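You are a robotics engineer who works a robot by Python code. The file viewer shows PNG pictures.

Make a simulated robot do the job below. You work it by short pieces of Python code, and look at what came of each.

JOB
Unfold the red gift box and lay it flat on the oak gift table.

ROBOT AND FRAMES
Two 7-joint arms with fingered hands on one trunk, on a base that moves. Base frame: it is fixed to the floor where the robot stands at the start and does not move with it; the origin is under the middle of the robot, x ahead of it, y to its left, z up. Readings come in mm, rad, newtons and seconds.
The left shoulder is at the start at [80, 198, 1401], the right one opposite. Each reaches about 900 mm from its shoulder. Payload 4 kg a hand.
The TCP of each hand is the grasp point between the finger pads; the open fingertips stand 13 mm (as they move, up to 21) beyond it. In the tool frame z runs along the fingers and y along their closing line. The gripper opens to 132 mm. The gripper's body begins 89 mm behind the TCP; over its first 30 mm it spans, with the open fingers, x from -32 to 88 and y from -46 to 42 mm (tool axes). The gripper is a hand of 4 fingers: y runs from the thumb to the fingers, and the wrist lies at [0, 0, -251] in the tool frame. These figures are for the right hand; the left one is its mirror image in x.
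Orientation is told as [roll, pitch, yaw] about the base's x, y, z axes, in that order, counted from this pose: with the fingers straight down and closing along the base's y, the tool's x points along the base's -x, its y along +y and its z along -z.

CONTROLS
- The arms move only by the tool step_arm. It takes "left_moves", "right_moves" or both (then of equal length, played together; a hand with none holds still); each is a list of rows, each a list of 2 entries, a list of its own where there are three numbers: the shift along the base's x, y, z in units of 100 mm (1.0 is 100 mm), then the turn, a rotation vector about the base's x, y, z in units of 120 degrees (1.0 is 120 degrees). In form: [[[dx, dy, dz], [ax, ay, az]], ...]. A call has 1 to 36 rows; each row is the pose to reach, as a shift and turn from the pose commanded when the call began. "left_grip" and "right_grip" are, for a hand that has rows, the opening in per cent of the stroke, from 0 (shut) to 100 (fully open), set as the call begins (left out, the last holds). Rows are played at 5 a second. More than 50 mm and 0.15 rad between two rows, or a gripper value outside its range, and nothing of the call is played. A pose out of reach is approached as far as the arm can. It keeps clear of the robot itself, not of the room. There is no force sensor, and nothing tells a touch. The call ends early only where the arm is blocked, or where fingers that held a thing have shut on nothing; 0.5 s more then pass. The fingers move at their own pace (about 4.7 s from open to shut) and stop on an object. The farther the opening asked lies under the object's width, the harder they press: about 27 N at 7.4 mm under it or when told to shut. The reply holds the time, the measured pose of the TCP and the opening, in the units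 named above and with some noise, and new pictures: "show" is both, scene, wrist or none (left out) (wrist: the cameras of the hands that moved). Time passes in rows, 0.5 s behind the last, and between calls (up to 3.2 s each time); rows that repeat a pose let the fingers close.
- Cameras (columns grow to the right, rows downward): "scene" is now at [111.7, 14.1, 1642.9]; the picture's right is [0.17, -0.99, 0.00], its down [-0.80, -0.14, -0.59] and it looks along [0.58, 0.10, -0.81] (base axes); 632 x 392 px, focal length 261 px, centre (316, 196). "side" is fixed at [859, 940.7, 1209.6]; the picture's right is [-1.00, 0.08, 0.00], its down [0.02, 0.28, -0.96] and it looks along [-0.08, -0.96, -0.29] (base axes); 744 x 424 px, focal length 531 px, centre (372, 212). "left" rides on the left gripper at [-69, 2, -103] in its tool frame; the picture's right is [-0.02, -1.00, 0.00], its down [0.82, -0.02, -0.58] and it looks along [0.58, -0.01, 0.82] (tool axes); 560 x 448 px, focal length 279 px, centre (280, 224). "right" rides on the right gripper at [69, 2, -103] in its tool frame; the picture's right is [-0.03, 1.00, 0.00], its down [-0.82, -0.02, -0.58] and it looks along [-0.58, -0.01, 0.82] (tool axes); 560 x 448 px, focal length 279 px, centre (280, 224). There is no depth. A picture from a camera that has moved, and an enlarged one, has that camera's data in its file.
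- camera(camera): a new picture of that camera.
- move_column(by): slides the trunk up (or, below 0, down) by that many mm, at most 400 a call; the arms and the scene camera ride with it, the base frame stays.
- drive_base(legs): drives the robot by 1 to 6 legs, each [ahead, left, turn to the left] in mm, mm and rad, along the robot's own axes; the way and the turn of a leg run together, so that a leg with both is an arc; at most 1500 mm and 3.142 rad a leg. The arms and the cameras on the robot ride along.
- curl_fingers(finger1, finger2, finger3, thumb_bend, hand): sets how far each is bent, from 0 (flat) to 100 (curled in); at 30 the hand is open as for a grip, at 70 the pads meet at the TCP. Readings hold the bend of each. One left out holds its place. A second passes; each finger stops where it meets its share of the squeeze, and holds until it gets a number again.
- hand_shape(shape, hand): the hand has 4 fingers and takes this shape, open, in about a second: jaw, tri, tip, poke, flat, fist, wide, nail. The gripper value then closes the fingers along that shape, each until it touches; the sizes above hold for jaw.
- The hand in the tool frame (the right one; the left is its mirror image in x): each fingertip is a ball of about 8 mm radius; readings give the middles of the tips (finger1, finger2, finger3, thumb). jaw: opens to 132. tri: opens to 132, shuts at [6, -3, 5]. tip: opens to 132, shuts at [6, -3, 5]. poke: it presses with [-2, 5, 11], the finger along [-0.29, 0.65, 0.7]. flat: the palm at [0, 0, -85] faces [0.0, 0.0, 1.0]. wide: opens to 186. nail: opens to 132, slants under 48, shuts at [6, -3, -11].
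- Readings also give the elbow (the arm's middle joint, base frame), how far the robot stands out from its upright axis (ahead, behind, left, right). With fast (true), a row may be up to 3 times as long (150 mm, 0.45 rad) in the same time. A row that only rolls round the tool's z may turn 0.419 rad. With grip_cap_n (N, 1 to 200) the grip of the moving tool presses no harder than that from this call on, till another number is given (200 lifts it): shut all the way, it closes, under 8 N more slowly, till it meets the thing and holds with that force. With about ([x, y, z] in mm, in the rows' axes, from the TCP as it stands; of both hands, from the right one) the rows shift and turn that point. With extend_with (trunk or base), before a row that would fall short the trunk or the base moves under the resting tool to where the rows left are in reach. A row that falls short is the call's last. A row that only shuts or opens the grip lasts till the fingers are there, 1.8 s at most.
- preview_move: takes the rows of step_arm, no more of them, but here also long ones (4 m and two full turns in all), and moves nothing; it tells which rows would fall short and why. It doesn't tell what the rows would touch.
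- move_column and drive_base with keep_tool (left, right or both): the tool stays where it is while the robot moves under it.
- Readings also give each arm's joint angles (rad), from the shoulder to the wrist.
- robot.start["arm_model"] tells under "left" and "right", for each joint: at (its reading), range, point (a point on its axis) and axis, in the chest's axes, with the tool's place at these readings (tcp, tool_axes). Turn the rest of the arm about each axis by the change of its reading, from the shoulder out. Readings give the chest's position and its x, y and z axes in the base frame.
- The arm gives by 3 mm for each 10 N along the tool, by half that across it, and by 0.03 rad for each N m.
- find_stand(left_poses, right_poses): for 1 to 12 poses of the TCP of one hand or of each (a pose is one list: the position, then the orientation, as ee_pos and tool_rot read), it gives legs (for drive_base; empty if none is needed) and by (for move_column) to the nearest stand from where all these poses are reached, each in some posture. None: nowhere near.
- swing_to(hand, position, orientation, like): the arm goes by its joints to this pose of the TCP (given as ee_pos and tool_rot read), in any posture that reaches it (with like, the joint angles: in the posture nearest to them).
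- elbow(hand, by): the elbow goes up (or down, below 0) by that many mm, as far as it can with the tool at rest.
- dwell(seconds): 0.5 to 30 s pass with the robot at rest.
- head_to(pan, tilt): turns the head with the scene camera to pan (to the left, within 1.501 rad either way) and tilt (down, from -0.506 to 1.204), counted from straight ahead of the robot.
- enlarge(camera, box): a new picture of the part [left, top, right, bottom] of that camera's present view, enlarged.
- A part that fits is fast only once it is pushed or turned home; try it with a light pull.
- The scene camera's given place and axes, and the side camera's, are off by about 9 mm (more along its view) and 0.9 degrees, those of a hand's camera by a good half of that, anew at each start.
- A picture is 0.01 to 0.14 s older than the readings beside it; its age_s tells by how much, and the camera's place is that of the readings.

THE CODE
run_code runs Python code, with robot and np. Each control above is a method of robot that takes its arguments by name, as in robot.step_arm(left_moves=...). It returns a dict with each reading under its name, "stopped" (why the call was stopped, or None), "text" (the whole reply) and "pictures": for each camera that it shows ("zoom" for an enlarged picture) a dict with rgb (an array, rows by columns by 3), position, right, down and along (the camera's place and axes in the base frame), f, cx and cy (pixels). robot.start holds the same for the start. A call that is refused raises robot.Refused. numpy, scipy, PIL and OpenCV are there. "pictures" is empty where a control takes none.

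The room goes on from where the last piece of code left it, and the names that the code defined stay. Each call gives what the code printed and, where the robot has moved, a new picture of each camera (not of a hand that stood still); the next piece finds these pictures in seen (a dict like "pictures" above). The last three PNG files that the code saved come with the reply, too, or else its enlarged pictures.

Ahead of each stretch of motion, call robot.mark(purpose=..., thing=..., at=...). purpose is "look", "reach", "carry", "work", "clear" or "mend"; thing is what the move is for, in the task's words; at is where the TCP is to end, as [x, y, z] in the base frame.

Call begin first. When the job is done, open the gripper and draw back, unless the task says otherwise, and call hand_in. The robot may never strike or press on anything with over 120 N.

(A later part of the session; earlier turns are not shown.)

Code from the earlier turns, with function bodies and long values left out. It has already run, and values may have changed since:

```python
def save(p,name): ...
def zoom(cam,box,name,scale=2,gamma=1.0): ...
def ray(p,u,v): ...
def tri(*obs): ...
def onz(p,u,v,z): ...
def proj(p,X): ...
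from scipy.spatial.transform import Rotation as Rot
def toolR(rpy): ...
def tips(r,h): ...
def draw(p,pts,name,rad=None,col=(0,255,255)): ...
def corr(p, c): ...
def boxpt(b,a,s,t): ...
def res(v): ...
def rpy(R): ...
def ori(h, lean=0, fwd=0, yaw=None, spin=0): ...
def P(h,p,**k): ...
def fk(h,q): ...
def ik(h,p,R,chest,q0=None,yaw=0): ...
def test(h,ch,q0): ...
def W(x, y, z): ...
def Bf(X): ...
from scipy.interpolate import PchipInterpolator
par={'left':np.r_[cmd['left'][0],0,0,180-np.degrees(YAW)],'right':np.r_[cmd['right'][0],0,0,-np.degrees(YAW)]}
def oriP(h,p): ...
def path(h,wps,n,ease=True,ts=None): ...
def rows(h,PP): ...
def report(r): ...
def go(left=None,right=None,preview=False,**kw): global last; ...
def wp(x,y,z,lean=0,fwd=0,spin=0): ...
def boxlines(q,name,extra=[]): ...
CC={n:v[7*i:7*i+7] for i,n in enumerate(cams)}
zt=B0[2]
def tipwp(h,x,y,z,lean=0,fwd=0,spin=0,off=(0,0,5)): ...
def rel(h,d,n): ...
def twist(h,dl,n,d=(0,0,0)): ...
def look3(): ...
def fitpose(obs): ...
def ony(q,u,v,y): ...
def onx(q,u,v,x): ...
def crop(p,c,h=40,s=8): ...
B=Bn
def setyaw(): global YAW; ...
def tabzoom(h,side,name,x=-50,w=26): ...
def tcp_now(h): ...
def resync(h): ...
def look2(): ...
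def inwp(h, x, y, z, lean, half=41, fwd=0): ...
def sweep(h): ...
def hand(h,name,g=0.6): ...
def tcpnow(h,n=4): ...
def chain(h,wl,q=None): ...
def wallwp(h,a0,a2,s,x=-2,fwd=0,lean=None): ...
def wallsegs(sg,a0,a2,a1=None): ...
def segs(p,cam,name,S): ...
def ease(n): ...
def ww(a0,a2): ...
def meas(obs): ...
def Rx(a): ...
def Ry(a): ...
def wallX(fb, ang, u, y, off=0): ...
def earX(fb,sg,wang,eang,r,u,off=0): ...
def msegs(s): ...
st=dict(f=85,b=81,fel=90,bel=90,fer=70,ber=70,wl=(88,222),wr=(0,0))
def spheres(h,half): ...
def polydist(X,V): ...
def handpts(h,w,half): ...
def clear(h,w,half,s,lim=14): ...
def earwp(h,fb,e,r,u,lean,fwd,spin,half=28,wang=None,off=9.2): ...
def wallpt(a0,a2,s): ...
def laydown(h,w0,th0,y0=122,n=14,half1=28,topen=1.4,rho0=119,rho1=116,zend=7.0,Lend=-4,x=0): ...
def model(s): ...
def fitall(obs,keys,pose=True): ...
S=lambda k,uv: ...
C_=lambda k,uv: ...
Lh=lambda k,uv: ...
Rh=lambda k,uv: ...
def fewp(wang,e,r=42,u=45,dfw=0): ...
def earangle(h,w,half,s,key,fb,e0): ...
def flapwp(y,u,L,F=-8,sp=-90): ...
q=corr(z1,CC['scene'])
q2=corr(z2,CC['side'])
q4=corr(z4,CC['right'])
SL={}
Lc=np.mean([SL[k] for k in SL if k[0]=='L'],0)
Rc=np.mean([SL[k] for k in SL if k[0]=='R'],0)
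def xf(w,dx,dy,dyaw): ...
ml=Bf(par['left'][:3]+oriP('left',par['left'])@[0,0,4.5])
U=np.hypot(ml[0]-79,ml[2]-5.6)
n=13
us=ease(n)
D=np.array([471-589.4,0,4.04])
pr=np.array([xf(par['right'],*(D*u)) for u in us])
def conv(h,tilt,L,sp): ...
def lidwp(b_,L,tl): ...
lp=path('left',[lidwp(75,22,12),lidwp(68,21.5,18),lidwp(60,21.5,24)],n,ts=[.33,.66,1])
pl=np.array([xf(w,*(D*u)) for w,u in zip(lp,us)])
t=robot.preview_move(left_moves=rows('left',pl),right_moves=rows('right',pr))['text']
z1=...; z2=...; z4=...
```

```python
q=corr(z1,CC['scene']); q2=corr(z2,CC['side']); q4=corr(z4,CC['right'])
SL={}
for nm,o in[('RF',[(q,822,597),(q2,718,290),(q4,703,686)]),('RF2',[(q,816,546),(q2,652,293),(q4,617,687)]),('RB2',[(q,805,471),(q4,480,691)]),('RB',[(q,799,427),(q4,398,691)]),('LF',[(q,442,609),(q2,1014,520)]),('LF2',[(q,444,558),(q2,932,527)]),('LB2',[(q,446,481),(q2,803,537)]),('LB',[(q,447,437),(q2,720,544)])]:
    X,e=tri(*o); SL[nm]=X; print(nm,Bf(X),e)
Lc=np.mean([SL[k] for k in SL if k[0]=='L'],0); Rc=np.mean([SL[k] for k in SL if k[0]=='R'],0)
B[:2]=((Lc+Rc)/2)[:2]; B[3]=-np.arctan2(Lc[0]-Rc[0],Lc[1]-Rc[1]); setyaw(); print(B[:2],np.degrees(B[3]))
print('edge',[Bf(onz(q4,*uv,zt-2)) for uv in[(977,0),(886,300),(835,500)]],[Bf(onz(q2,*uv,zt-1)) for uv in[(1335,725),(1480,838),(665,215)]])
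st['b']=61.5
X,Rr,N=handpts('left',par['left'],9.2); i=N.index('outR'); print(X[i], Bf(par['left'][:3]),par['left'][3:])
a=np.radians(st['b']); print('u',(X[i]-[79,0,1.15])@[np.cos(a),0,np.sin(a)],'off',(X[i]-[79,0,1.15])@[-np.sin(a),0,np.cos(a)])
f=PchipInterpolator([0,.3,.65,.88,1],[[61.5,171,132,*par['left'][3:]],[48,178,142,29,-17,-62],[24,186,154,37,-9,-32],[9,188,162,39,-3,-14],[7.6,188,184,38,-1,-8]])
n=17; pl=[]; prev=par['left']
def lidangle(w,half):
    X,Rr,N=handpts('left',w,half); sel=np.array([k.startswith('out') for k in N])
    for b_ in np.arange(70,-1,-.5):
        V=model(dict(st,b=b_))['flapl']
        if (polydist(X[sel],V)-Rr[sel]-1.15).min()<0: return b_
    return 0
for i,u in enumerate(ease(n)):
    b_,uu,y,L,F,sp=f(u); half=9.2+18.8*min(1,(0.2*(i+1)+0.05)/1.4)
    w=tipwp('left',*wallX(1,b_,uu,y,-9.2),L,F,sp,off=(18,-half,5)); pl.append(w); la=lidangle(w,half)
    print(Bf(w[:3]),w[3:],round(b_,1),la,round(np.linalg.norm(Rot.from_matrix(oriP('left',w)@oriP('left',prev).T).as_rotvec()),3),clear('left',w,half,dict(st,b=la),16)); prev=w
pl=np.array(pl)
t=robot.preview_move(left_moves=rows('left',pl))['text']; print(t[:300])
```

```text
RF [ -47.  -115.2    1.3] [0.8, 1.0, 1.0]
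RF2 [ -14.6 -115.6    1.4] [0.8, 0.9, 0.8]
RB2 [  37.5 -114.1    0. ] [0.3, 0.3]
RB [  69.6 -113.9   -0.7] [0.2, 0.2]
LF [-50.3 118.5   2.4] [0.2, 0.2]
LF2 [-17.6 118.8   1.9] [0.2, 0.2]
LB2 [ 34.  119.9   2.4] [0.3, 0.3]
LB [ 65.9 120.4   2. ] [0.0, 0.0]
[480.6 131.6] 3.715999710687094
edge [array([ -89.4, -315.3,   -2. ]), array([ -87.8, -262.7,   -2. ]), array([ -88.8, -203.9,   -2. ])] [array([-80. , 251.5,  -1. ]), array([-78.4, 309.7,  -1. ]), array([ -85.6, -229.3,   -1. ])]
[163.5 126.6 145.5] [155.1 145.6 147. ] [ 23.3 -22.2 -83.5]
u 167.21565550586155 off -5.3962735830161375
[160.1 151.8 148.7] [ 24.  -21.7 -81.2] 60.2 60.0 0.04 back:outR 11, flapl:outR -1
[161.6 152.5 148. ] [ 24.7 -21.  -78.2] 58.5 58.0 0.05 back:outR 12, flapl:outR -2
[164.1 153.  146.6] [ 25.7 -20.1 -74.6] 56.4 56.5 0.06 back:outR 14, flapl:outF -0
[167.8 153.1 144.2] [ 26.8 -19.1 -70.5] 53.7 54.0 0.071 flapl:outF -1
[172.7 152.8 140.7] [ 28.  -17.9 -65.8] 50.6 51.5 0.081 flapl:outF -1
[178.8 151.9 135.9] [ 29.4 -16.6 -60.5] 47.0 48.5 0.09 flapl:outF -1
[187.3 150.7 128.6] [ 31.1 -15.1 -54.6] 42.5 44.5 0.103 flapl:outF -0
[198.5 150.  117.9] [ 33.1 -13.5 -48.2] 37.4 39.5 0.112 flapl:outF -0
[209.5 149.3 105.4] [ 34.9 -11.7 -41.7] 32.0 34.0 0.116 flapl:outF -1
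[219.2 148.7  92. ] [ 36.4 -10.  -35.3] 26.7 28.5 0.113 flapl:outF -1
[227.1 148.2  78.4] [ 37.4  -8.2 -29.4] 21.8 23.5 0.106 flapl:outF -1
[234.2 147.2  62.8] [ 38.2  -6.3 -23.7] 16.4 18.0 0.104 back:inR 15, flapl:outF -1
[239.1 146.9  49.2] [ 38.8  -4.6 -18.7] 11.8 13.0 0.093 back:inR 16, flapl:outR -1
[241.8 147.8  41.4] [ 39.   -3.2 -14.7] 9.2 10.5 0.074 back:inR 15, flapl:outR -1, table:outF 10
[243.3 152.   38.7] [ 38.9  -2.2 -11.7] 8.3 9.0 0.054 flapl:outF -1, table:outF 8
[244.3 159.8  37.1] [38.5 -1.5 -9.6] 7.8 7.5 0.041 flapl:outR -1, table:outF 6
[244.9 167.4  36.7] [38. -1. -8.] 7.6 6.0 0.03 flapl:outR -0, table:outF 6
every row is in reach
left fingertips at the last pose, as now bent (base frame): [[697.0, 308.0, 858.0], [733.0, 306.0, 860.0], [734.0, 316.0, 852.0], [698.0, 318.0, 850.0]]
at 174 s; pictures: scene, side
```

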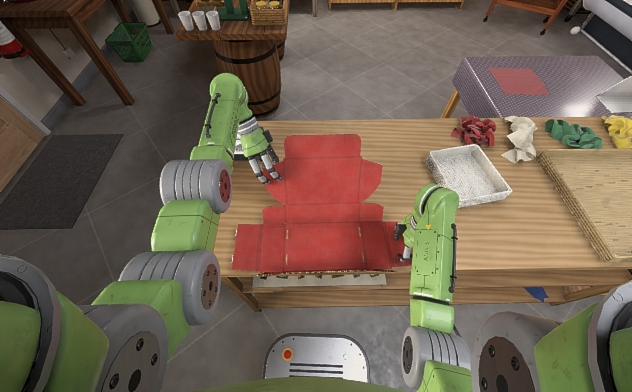

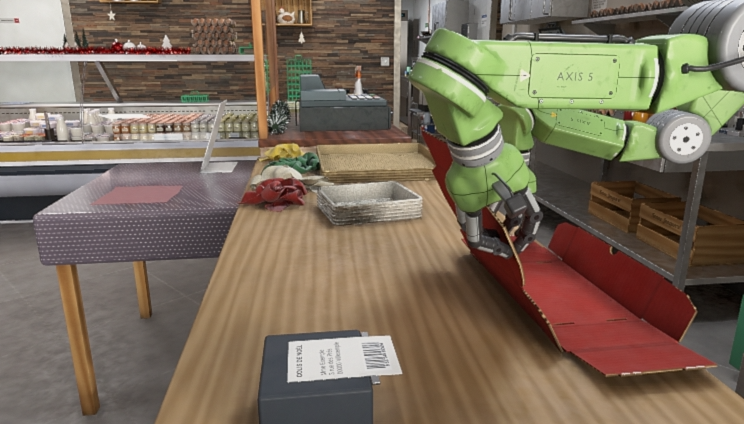

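```python
f=PchipInterpolator([0,.3,.62,.84,1],[[61.5,169,129,*par['left'][3:]],[48,178,142,29,-17,-62],[24,186,154,37,-9,-33],[9,187,162,39,-3,-15],[7.8,186,192,38,-1,-7]])
n=16; pl=[]
uu_=np.arange(1,n+1)/n; uu_=0.6*uu_+0.4*uu_**1.6
for i,u in enumerate(uu_):
    b_,uu,y,L,F,sp=f(u); half=9.2+18.8*min(1,(0.2*(i+1)+0.05)/1.4)
    pl.append(tipwp('left',*wallX(1,b_,uu,y,-9.2),L,F,sp,off=(18,-half,5)))
def fwp(a,F,u=52,off=9.2,y=8): return tipwp('left',*wallX(-1,a,u,y,off),0,F,0,off=(-18,0,5))
wend=fwp(66,10,off=17); wend[:3]+=W(-5,0,0)-W(0,0,0)
sv=par['left'].copy(); par['left']=pl[-1]
p2=path('left',[wp(228,188,62,33,0,-3),wp(90,115,98,17,4,0),wp(-35,30,80,4,8,0),wend],13,ts=[.13,.46,.8,1],ease=False); par['left']=sv
pl=np.r_[pl,p2]; prev=par['left']
for w in pl: print(Bf(w[:3]),w[3:],round(np.linalg.norm(w[:3]-prev[:3])),round(np.linalg.norm(Rot.from_matrix(oriP('left',w)@oriP('left',prev).T).as_rotvec()),3),clear('left',w,28,dict(st,b=0),16)); prev=w
pr=np.r_[np.repeat(par['right'][None],19,0),rel('right',[-8,0,0,0,0,-0.7],len(pl)-19)]
t=robot.preview_move(left_moves=rows('left',pl),right_moves=rows('right',pr))['text']; print(t[:200])
sv=par['left'].copy()
t2=robot.preview_move(left_moves=rows('left',np.r_[pl[::2],[fwp(40,16),fwp(10,24),fwp(-22,32)]]))['text']; print(t2[:300])
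```

```text
[159.5 149.5 147.2] [ 24.  -21.6 -80.8] 6 0.045 
[161.3 150.8 146.8] [ 24.8 -20.9 -77.7] 2 0.053 
[164.1 151.8 145.7] [ 25.8 -20.  -74.1] 3 0.06 
[167.7 152.4 143.8] [ 26.8 -19.1 -70.2] 4 0.067 
[172.2 152.5 140.9] [ 27.9 -18.  -66. ] 5 0.073 
[177.5 152.  136.9] [ 29.2 -16.8 -61.3] 7 0.08 
[185.  151.1 130.7] [ 30.7 -15.5 -56.1] 10 0.09 
[195.6 150.6 121.1] [ 32.5 -13.9 -50.4] 14 0.101 
[206.5 149.9 109.2] [ 34.4 -12.3 -44.2] 16 0.108 
[216.6 149.3  95.8] [ 36.  -10.5 -38. ] 17 0.111 
[224.8 148.8  81.9] [ 37.2  -8.7 -32. ] 16 0.109 
[232.3 147.9  64.8] [ 38.   -6.6 -25.7] 19 0.114 
[238.  147.3  48.1] [ 38.8  -4.5 -19.6] 18 0.112 flapl:outF 14
[241.  148.9  40. ] [ 39.   -2.9 -14.5] 9 0.094 flapl:outF 6, table:outF 9
[242.6 158.5  38. ] [ 38.7  -1.7 -10.3] 10 0.076 flapl:outF 5, table:outF 7
[243.3 175.1  37.3] [38. -1. -7.] 17 0.061 flapl:outR 14, table:outF 7
[236.4 185.5  53.1] [35.1 -0.5 -4.3] 20 0.07 
[223.  187.5  65.5] [32.   0.2 -2.6] 18 0.064 
[197.1 177.3  77. ] [28.3  1.1 -1.6] 30 0.068 
[161.7 158.1  87.5] [24.4  2.  -0.8] 42 0.072 
[123.5 135.4  95.1] [20.5  3.1 -0.2] 45 0.07 
[ 89.4 114.6  98. ] [16.9  4.   0. ] 40 0.064 
[58.3 94.7 96.5] [13.6  4.9  0. ] 37 0.06 
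[27.  72.9 92.7] [10.4  5.9  0. ] 38 0.059 
[-2.2 52.1 87.6] [7.4 6.8 0. ] 36 0.055 
[-26.9  35.1  82.1] [4.8 7.7 0. ] 30 0.047 
[-45.7  23.5  76.8] [2.9 8.5 0. ] 23 0.037 
[-61.1  14.3  70.5] [1.2 9.3 0. ] 19 0.031 
[-72.8   8.   63.6] [ 0. 10.  0.] 15 0.025 front:inF 3
every row is in reach
left fingertips at the last pose, as now bent (base frame): [[392.0, 127.0, 878.0], [427.0, 130.0, 885.0], [427.0, 143.0, 884.0], [391.0, 140.0, 878.0]]
right fingertips at the l
every row is in reach
left fingertips at the last pose, as now bent (base frame): [[351.0, 124.0, 813.0], [381.0, 127.0, 832.0], [381.0, 140.0, 831.0], [350.0, 137.0, 813.0]]
at 174 s; pictures: scene, side
```

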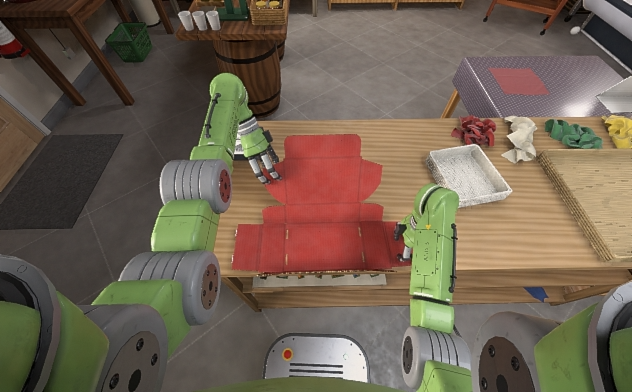

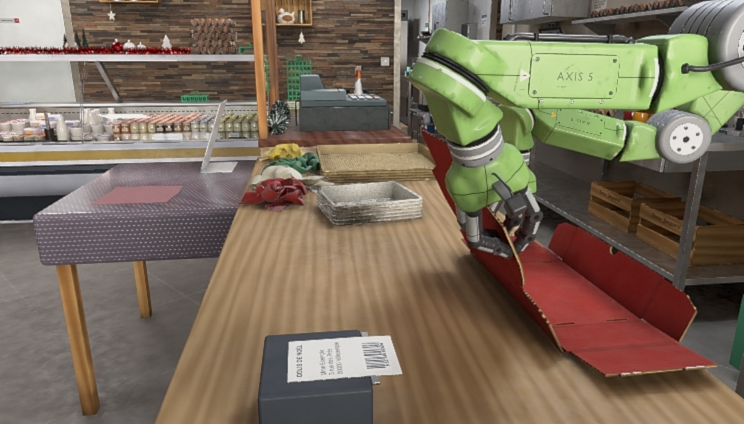

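```python
robot.mark(purpose='work',thing='lid and back wall of the red gift box (lay them flat)',at=[float(v) for v in pl[16][:3]])
r=go(pl[:17],None,left_grip=30)
st['b']=0
z1=zoom('scene',[210,120,440,290],'a.png',2,0.7); z2=zoom('side',[320,200,744,410],'b.png',2,0.6); z3=hand('left','c.png')
```

```text
stopped: None t 178.3
left box [239.  184.9  53.9] err [ 2.6 -0.5  0.9] roterr(deg) [-0.  -0.2 -0. ] open 39.0 bend [58.0, 58.0, 58.0, 58.0]
   tips [[218.7, 159.8, 65.2], [255.0, 158.1, 66.0], [259.5, 203.0, 34.4], [223.3, 204.9, 34.0]]
right box [ -18.2 -244.2   14.9] err [0.3 0.5 4.4] roterr(deg) [-0.2  0.1 -0.3] open 40.4 bend [58.0, 58.0, 58.0, 58.0]
   tips [[-47.5, -261.4, 9.7], [-45.1, -224.7, 9.5], [10.7, -227.9, 9.8], [9.1, -263.3, 10.7]]
at 178 s; pictures: scene, left, side, a.png, b.png, c.png
```

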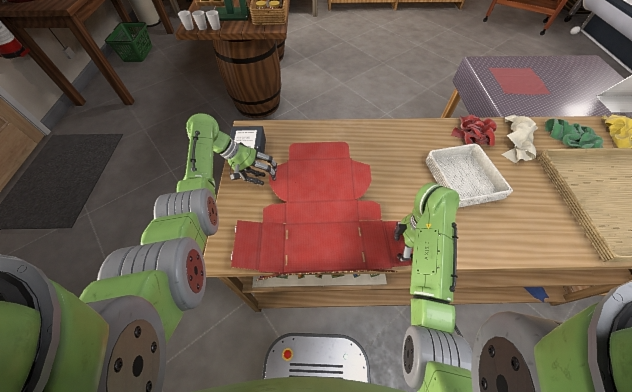

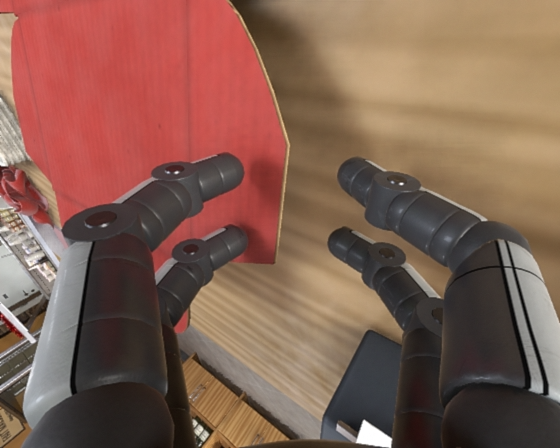

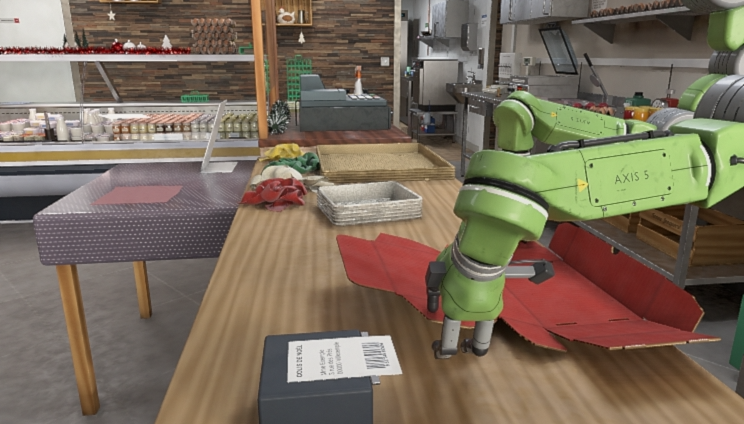

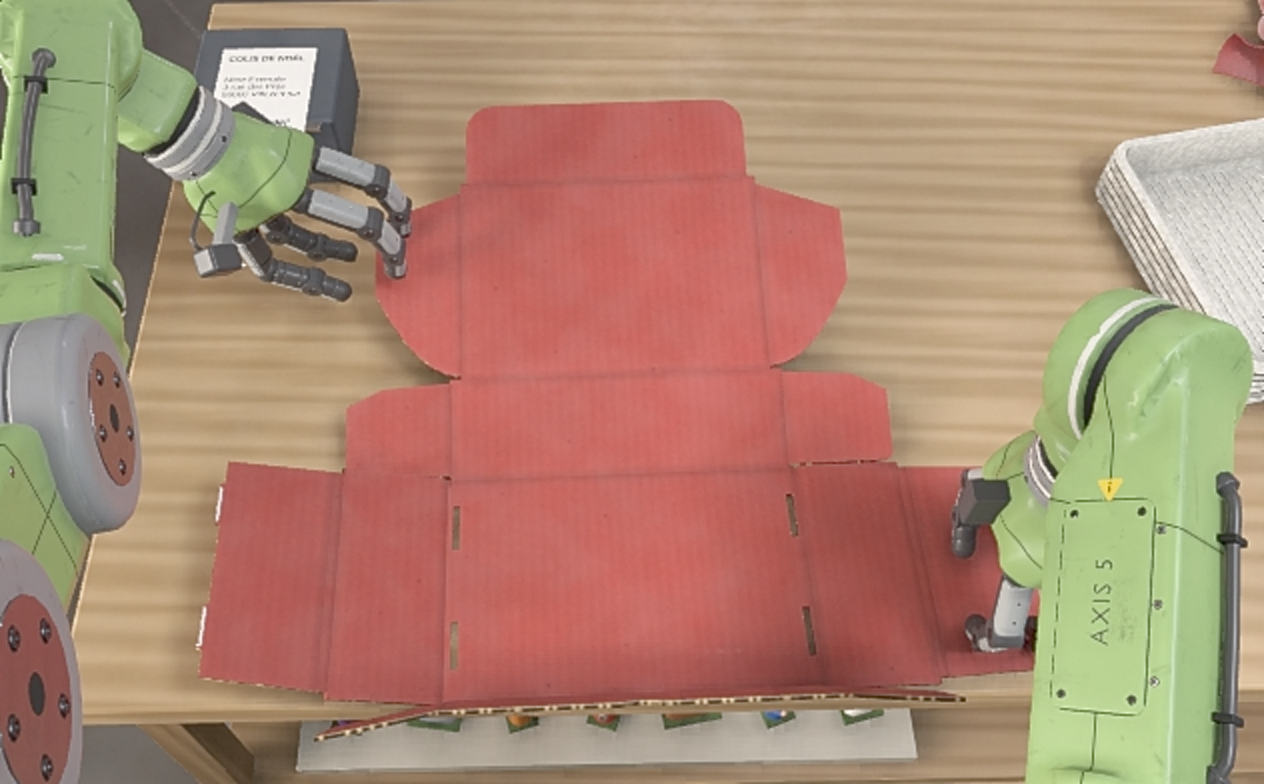

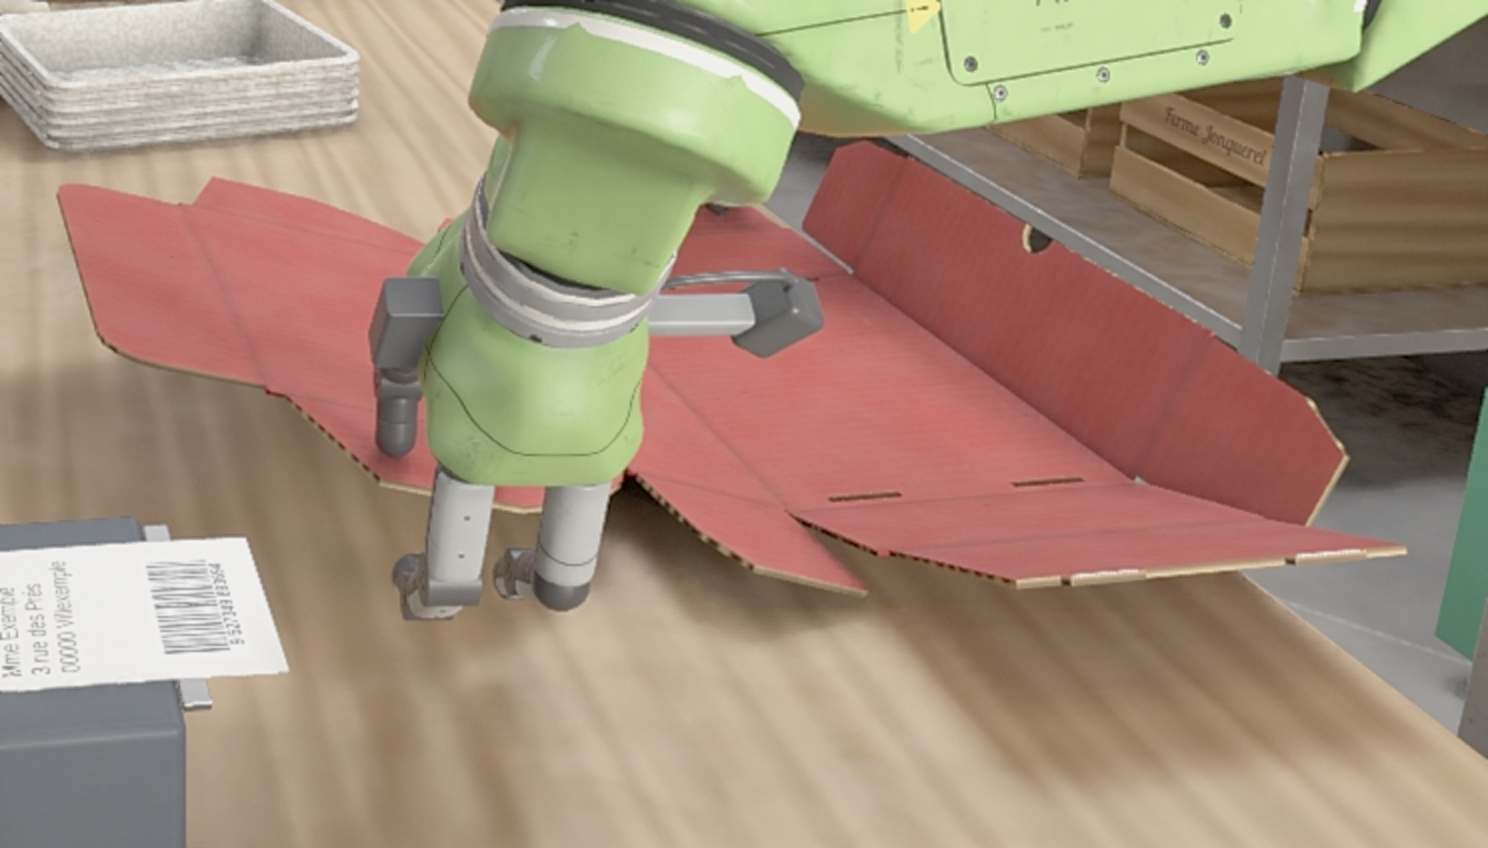

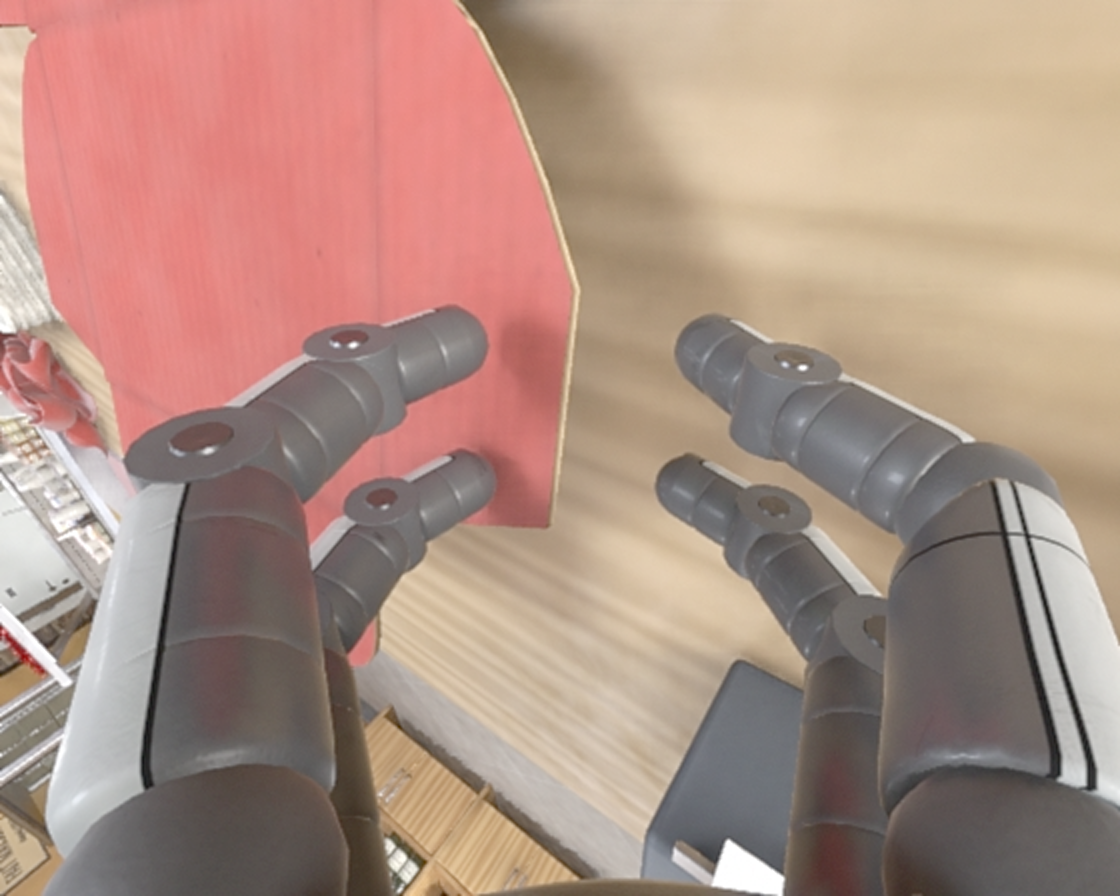

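```python
z1=zoom('scene',[210,120,440,290],'a.png',2,0.7); z2=zoom('side',[320,200,744,410],'b.png',2,0.6); z4=hand('right','c.png'); z3=hand('left','d.png'); zz=zoom('side',[500,280,744,400],'d.png',2,0.6)
z2=zoom('side',[320,200,744,410],'b.png',2,0.6)
```

```text
at 178 s; pictures: c.png, d.png, b.png
```

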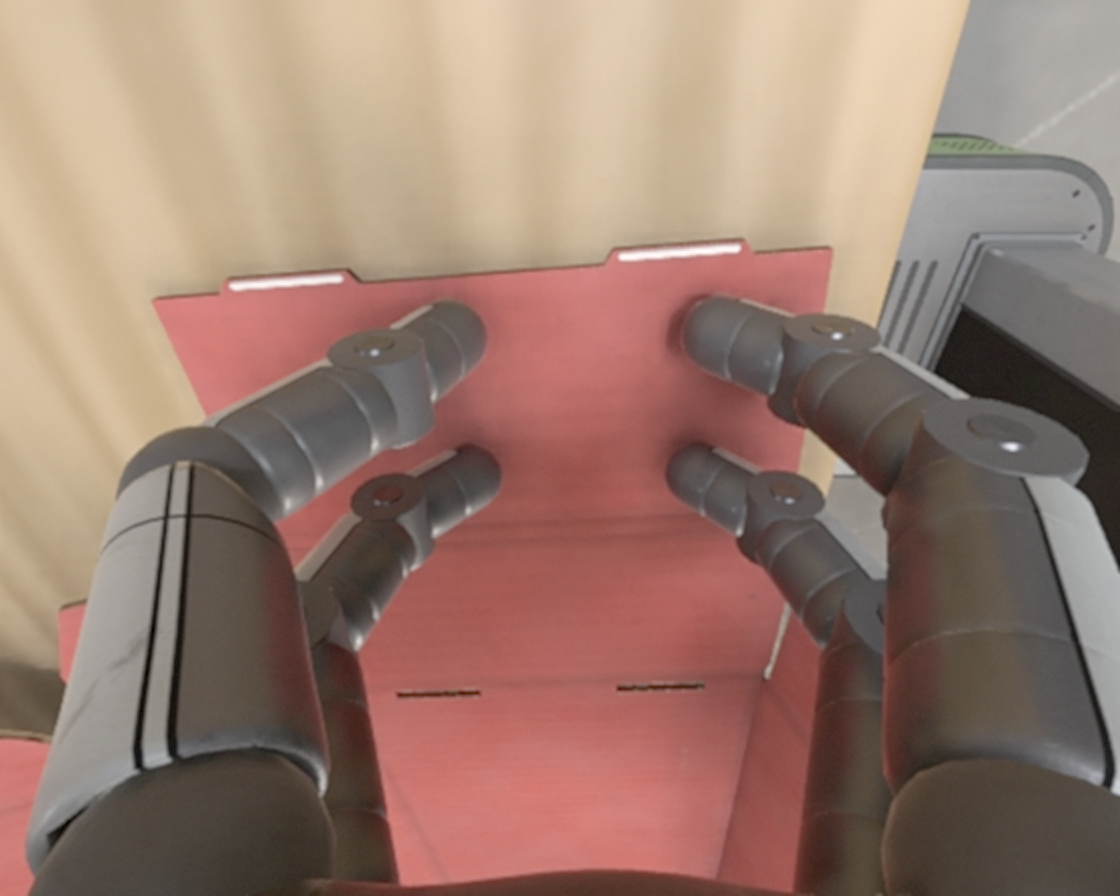

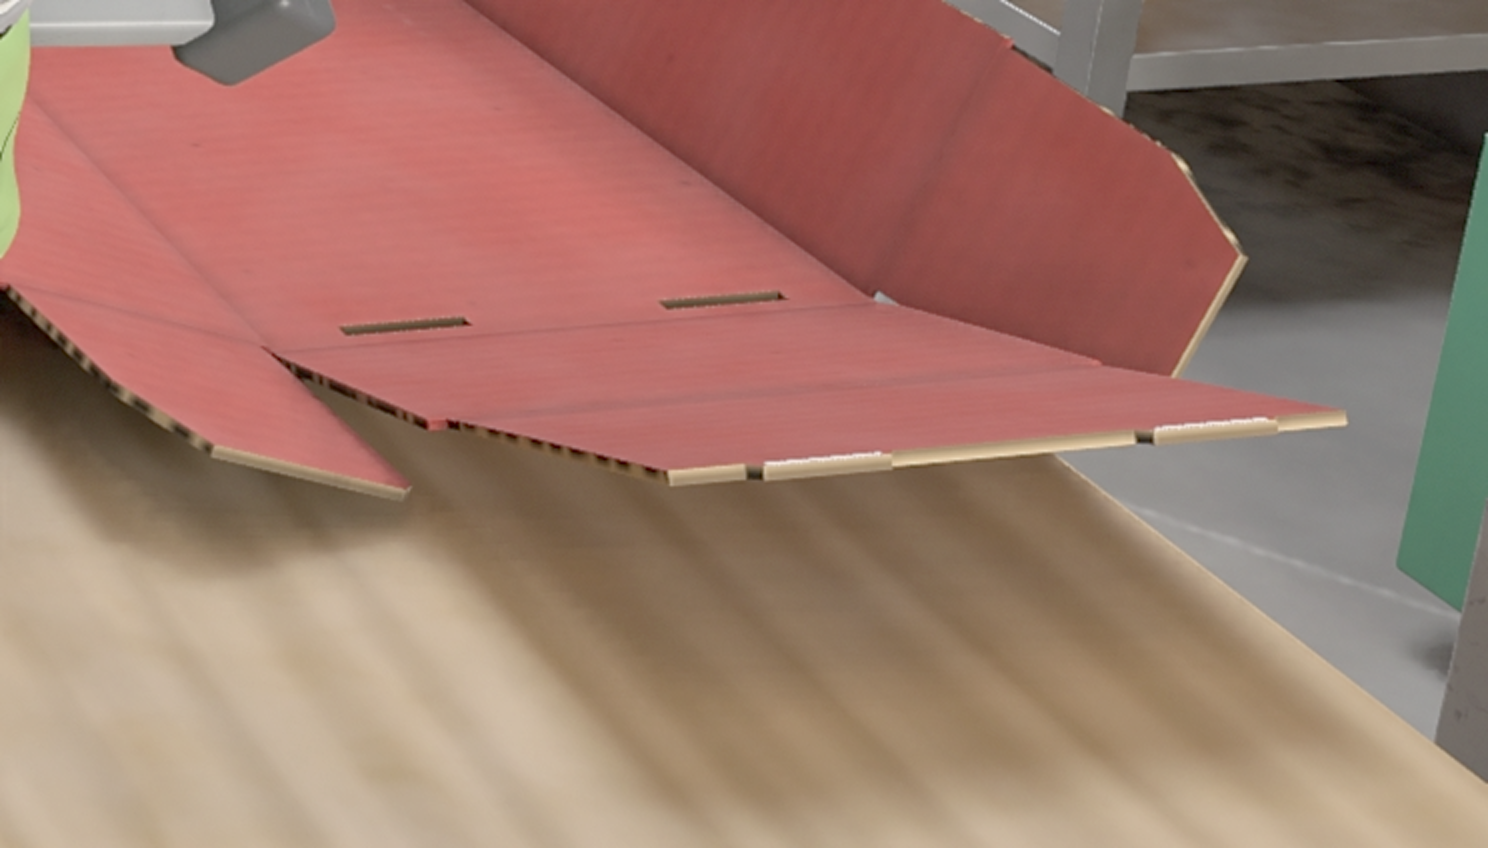

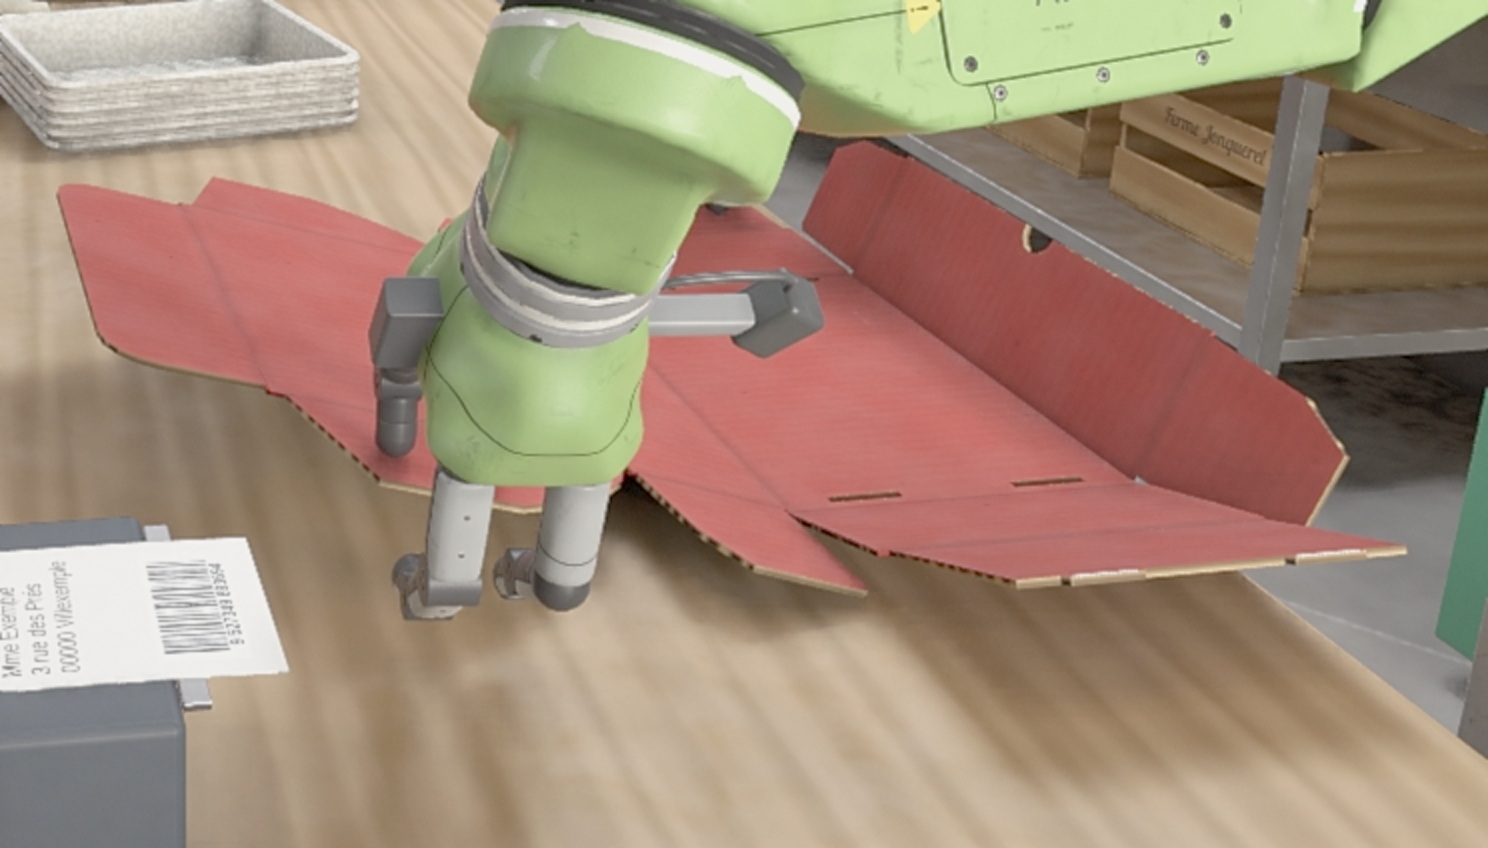

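```python
q=corr(z1,CC['scene']); q2=corr(z2,CC['side']); q4=corr(z4,CC['right']); q3=corr(z3,CC['left'])
for nm,o in[('RF',[(q,812,655),(q4,704,686)]),('RB',[(q,789,493),(q4,398,695)]),('LF',[(q,454,670),(q2,1084,480)]),('LF2',[(q,455,621),(q2,1011,485)]),('LB2',[(q,456,550),(q2,902,494)]),('LB',[(q,457,506),(q2,828,500)]),
 ('ol far',[(q,342,470),(q2,879,552)]),('ol near',[(q,327,699),(q2,1264,520)]),('il far',[(q,229,462),(q2,1017,583)]),('il near',[(q,198,678),(q2,1405,549)]),
 ('bel tip',[(q,347,408),(q2,756,569)]),('bel bot',[(q,345,468),(q2,866,592)]),('fel tip',[(q,316,739),(q2,1346,459)]),('fer tip',[(q,965,699),(q2,838,148)]),('front TL',[(q,425,712),(q2,1213,334)]),('front TR',[(q,858,695),(q2,908,157)]),
 ('flapr',[(q,839,208),(q2,213,177)]),('lid R',[(q,754,177),(q2,183,204)]),('lid L',[(q,461,183),(q2,268,390)]),('flapl',[(q2,381,484),(q3,553,527)]),('flapl kink',[(q2,527,511),(q3,575,290),(q,375,298)])]:
    X,e=tri(*o); print(nm,Bf(X),e)
```

```text
RF [ -59.8 -116.     0.2] [0.7, 0.7]
RB [  57.5 -116.1   -0.1] [0.5, 0.5]
LF [-62.4 116.6   1.3] [0.1, 0.1]
LF2 [-29.  116.7   1.4] [0.5, 0.5]
LB2 [ 21.4 117.5   1.7] [0.2, 0.2]
LB [ 54.6 117.8   1.7] [0.2, 0.2]
ol far [ 75.3 195.7  22.7] [0.8, 0.8]
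ol near [-84.9 192.8  21.8] [0.0, 0.0]
il far [ 68.2 266.4  50.9] [0.3, 0.3]
il near [-78.2 265.4  50.4] [0.3, 0.3]
bel tip [125.4 197.   21.1] [0.2, 0.2]
bel bot [ 82.3 197.9   8.9] [1.3, 1.3]
fel tip [-115.9  192.3   45.2] [0.1, 0.1]
fer tip [-106.1 -194.8   49.7] [1.4, 1.4]
front TL [-107.8  124.3   68.4] [1.8, 1.8]
front TR [-108.1 -126.3   66.8] [0.3, 0.3]
flapr [ 266.9 -172.8   58.5] [0.0, 0.0]
lid R [ 293.  -109.7   66.5] [0.4, 0.4]
lid L [293.8 115.2  67.8] [0.8, 0.8]
flapl [264.2 180.6  57.9] [0.2, 0.2]
flapl kink [208.7 179.2  41.9] [0.5, 1.4, 1.1]
at 178 s; pictures: none, as the robot has not moved
```

```python
B[:2]=W(-2.4,0.6,0)[:2]; B[3]+=np.radians(0.65); setyaw(); st.update(b=17,wl=(16.5,21),fel=-11,bel=6,f=66)
def rear(x,y,z,L,F=0): return tipwp('left',x,y,z,L,F,0,off=(18,28,5))
p1=path('left',[rear(252,148,72,8,3),rear(240,70,58,0,3),rear(232,20,25,0,1),rear(230,14,8.0,0,0)],13,ts=[.3,.58,.82,1])
for w in p1: print(Bf(w[:3]),w[3:],clear('left',w,28,st,12))
sv=par['left'].copy(); par['left']=p1[-1]
wend=fwp(66,10,off=17); wend[:3]+=W(-3,0,0)-W(0,0,0)
p2=path('left',[wp(208,42,32,0),wp(150,34,68,0,3),wp(10,16,78,0,8),wend],13,ts=[.2,.42,.76,1]); par['left']=sv
pl=np.r_[p1,p2]; print(np.linalg.norm(np.diff(pl[:,:3],axis=0),axis=1).max(),np.abs(np.diff(pl[:,3])).max())
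print('edge',[Bf(onz(q4,*uv,zt-2)) for uv in[(969,0),(884,300),(833,500)]],[Bf(onz(q2,*uv,zt-1)) for uv in[(1243,574),(1487,759)]])
pr=np.r_[np.repeat(par['right'][None],17,0),rel('right',[-9,0,0,0,0,-1.2],9)]
t=robot.preview_move(left_moves=rows('left',pl),right_moves=rows('right',pr))['text']; print(t[:100])
```

```text
[239.8 182.1  58.3] [29.3  0.4 -3.7] flapl:inR 3
[238.4 181.5  64. ] [22.5  1.4 -2.3] flapl:inR 6
[236.6 180.   68.9] [15.6  2.3 -1. ] flapl:inR 8
[234.6 177.5  71.8] [ 9.7  2.9 -0.1] flapl:inR 8
[231.9 168.7  71.6] [5.6 3.  0. ] flapl:inR 7
[227.6 140.   68.6] [2.1 3.  0. ] back:inR 4, flapl:outR 2
[223.  106.6  63.8] [0.1 3.  0. ] back:inR -0, flapl:outR -1
[219.3  81.9  55.9] [0.  2.7 0. ] back:outR -7, flapl:outR -1
[216.  60.  42.] [0.  1.8 0. ] back:inR -9, flapl:outR 8
[214.   48.2  30.1] [0. 1. 0.] back:inF -10, flapl:outR 10
[213.   44.5  22.5] [0.  0.6 0. ] back:outF -9, flapl:outR 8, table:outF 9
[212.3  42.5  16.9] [0.  0.2 0. ] back:outF -10, flapl:outR 6, table:outF 4
[212.  42.  13.] [0. 0. 0.] back:outF -11, flapl:outR 5, table:outF 0
42.67205551061866 6.938267142243836
edge [array([ -90.9, -315.7,   -2. ]), array([ -89.6, -262.5,   -2. ]), array([ -89.7, -203.1,   -2. ])] [array([-74.9, 193.5,  -1. ]), array([-72.7, 312.1,  -1. ])]
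every row is in reach
left fingertips at the last pose, as now bent (base frame): [[393.0, 105.0, 87
at 178 s; pictures: scene, side
```

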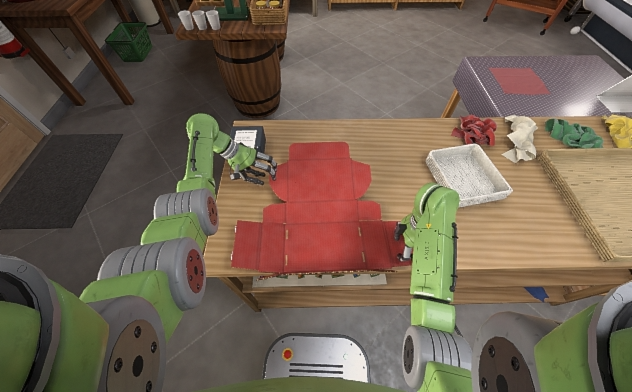

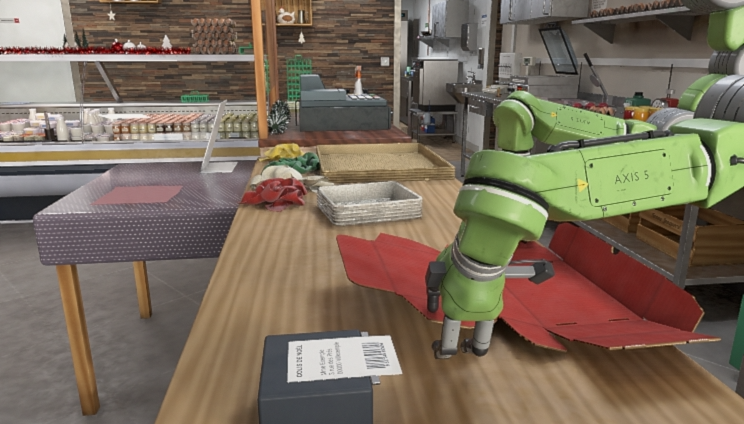

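```python
import inspect
print(st,B,zt)
print(par)
print(len(pl),len(pr))
print(pl[0],pl[12],pl[-1])
from PIL import Image
a=robot.camera(camera='scene')['pictures']['scene']; b=robot.camera(camera='side')['pictures']['side']
Image.fromarray(a['rgb']).resize((1264,784)).save('a.png'); Image.fromarray(b['rgb']).resize((1488,848)).save('b.png')
```

```text
{'f': 66, 'b': 17, 'fel': -11, 'bel': 6, 'fer': -3, 'ber': np.float64(-5.0251759123647775), 'wl': (16.5, 21), 'wr': (0, 0)} [478.1 132.1 822.1   0.1 160.4 248.9  74.2] 822.0840770997215
{'left': array([704.5, 332.1, 875.1,  35.1,  -0.5,  -4.9]), 'right': array([ 477.9, -113.7,  832.6,    0. ,    0. ,   86.9])}
26 26
[703.4 331.9 880.4  29.3   0.4  -3.7] [686.3 190.1 835.1   0.    0.    0. ] [407.  134.7 885.7   0.   10.    0. ]
at 178 s; pictures: a.png, b.png
```

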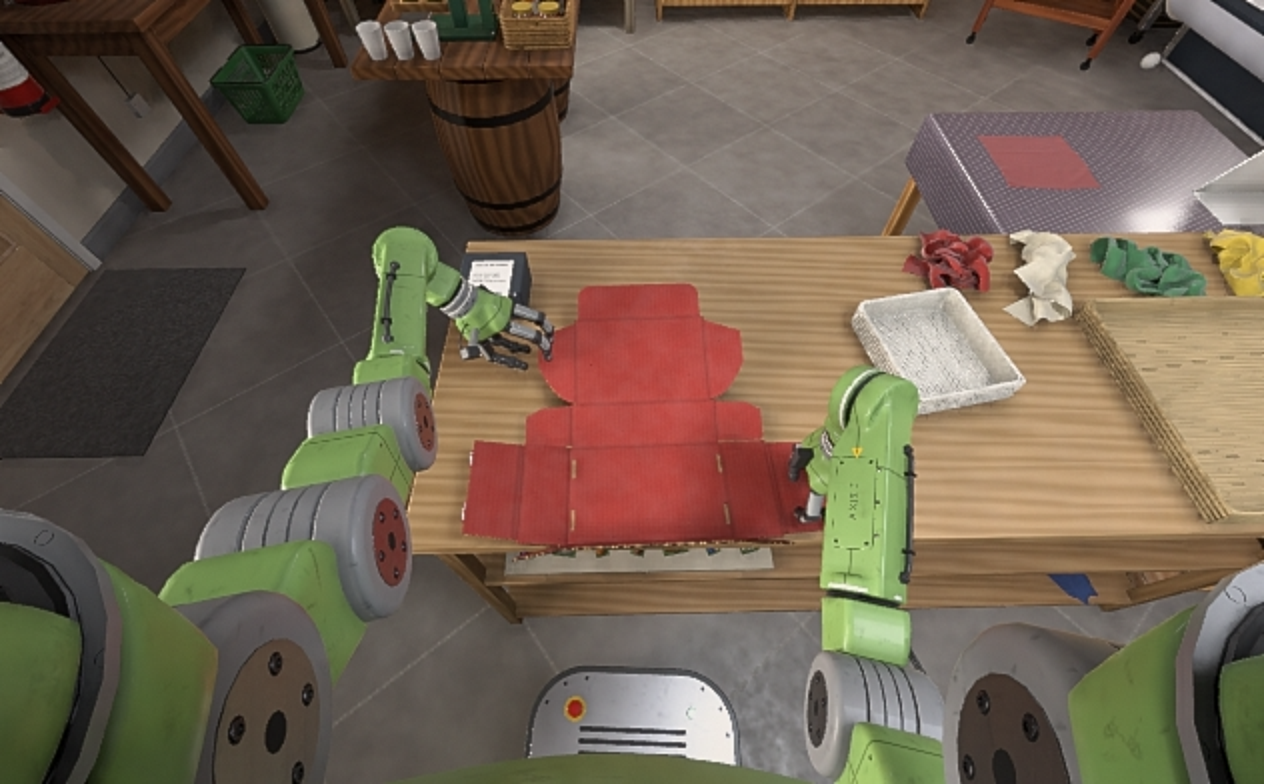

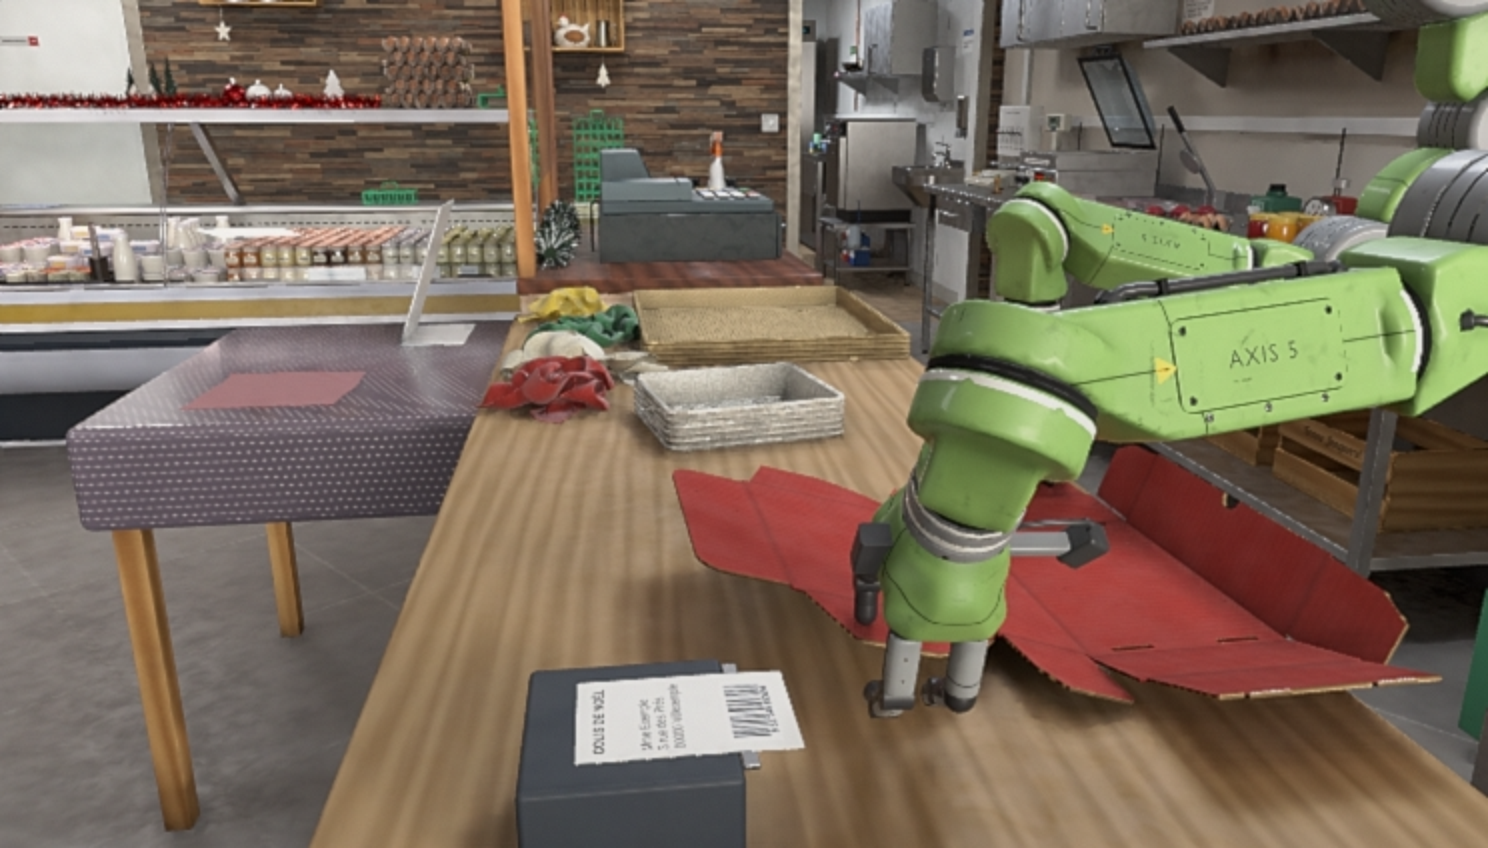

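```python
for i,w in enumerate(pl): print(i,np.round(Bf(w[:3])),np.round(w[3:]),clear('left',w,28,st))
robot.mark(purpose='work',thing='red gift box lid',at=[float(v) for v in pl[12][:3]])
r=go(pl[:13])
print(tcpnow('left'),tcpnow('right'))
```

```text
0 [240. 182.  58.] [29.  0. -4.] flapl:inR 3
1 [238. 181.  64.] [23.  1. -2.] flapl:inR 6
2 [237. 180.  69.] [16.  2. -1.] flapl:inR 8
3 [235. 178.  72.] [10.  3. -0.] flapl:inR 8
4 [232. 169.  72.] [6. 3. 0.] flapl:inR 7
5 [228. 140.  69.] [2. 3. 0.] back:inR 4, flapl:outR 2
6 [223. 107.  64.] [0. 3. 0.] back:inR -0, flapl:outR -1
7 [219.  82.  56.] [0. 3. 0.] back:outR -7, flapl:outR -1
8 [216.  60.  42.] [0. 2. 0.] back:inR -9, flapl:outR 8
9 [214.  48.  30.] [0. 1. 0.] back:inF -10, flapl:outR 10
10 [213.  45.  23.] [0. 1. 0.] back:outF -9, flapl:outR 8, table:outF 9
11 [212.  43.  17.] [0. 0. 0.] back:outF -10, flapl:outR 6, table:outF 4
12 [212.  42.  13.] [0. 0. 0.] back:outF -11, flapl:outR 5, table:outF 0
13 [212.  42.  17.] [0. 0. 0.] back:inR -11, flapl:outR 7, table:outF 4
14 [211.  42.  22.] [0. 0. 0.] back:inR -9, flapl:outR 10, table:outF 9
15 [209.  42.  30.] [0. 0. 0.] back:outR -9
16 [199.  41.  43.] [0. 0. 0.] back:outR -8
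17 [171.  37.  61.] [0. 2. 0.] back:outR 11
18 [139.  33.  70.] [0. 3. 0.] 
19 [101.  27.  74.] [0. 5. 0.] 
20 [58. 22. 77.] [0. 6. 0.] 
21 [20. 17. 78.] [0. 8. 0.] 
22 [-10.  14.  77.] [0. 9. 0.] 
23 [-35.  11.  73.] [0. 9. 0.] 
24 [-56.   9.  68.] [ 0. 10.  0.] 
25 [-71.   8.  64.] [ 0. 10.  0.] front:inF 5
stopped: None t 181.6
left box [213.2  42.4  15.4] err [1.2 0.5 2.4] roterr(deg) [-0.  -0.5  0. ] open 38.9 bend [59.0, 58.0, 58.0, 58.0]
   tips [[195.4, 14.9, 10.1], [231.5, 14.9, 10.1], [231.7, 70.0, 10.1], [195.4, 68.9, 10.4]]
right box [ -20.  -245.1   14.5] err [-1.1 -0.1  4. ] roterr(deg) [ 0.  -0.1 -0.5] open 40.5 bend [58.0, 58.0, 58.0, 58.0]
   tips [[-49.5, -261.9, 9.2], [-46.7, -225.3, 9.1], [9.1, -229.1, 9.5], [7.0, -264.6, 10.3]]
[212.1  43.3  16.4] [ -21.4 -245.6   15.5]
at 182 s; pictures: scene, left, side
```

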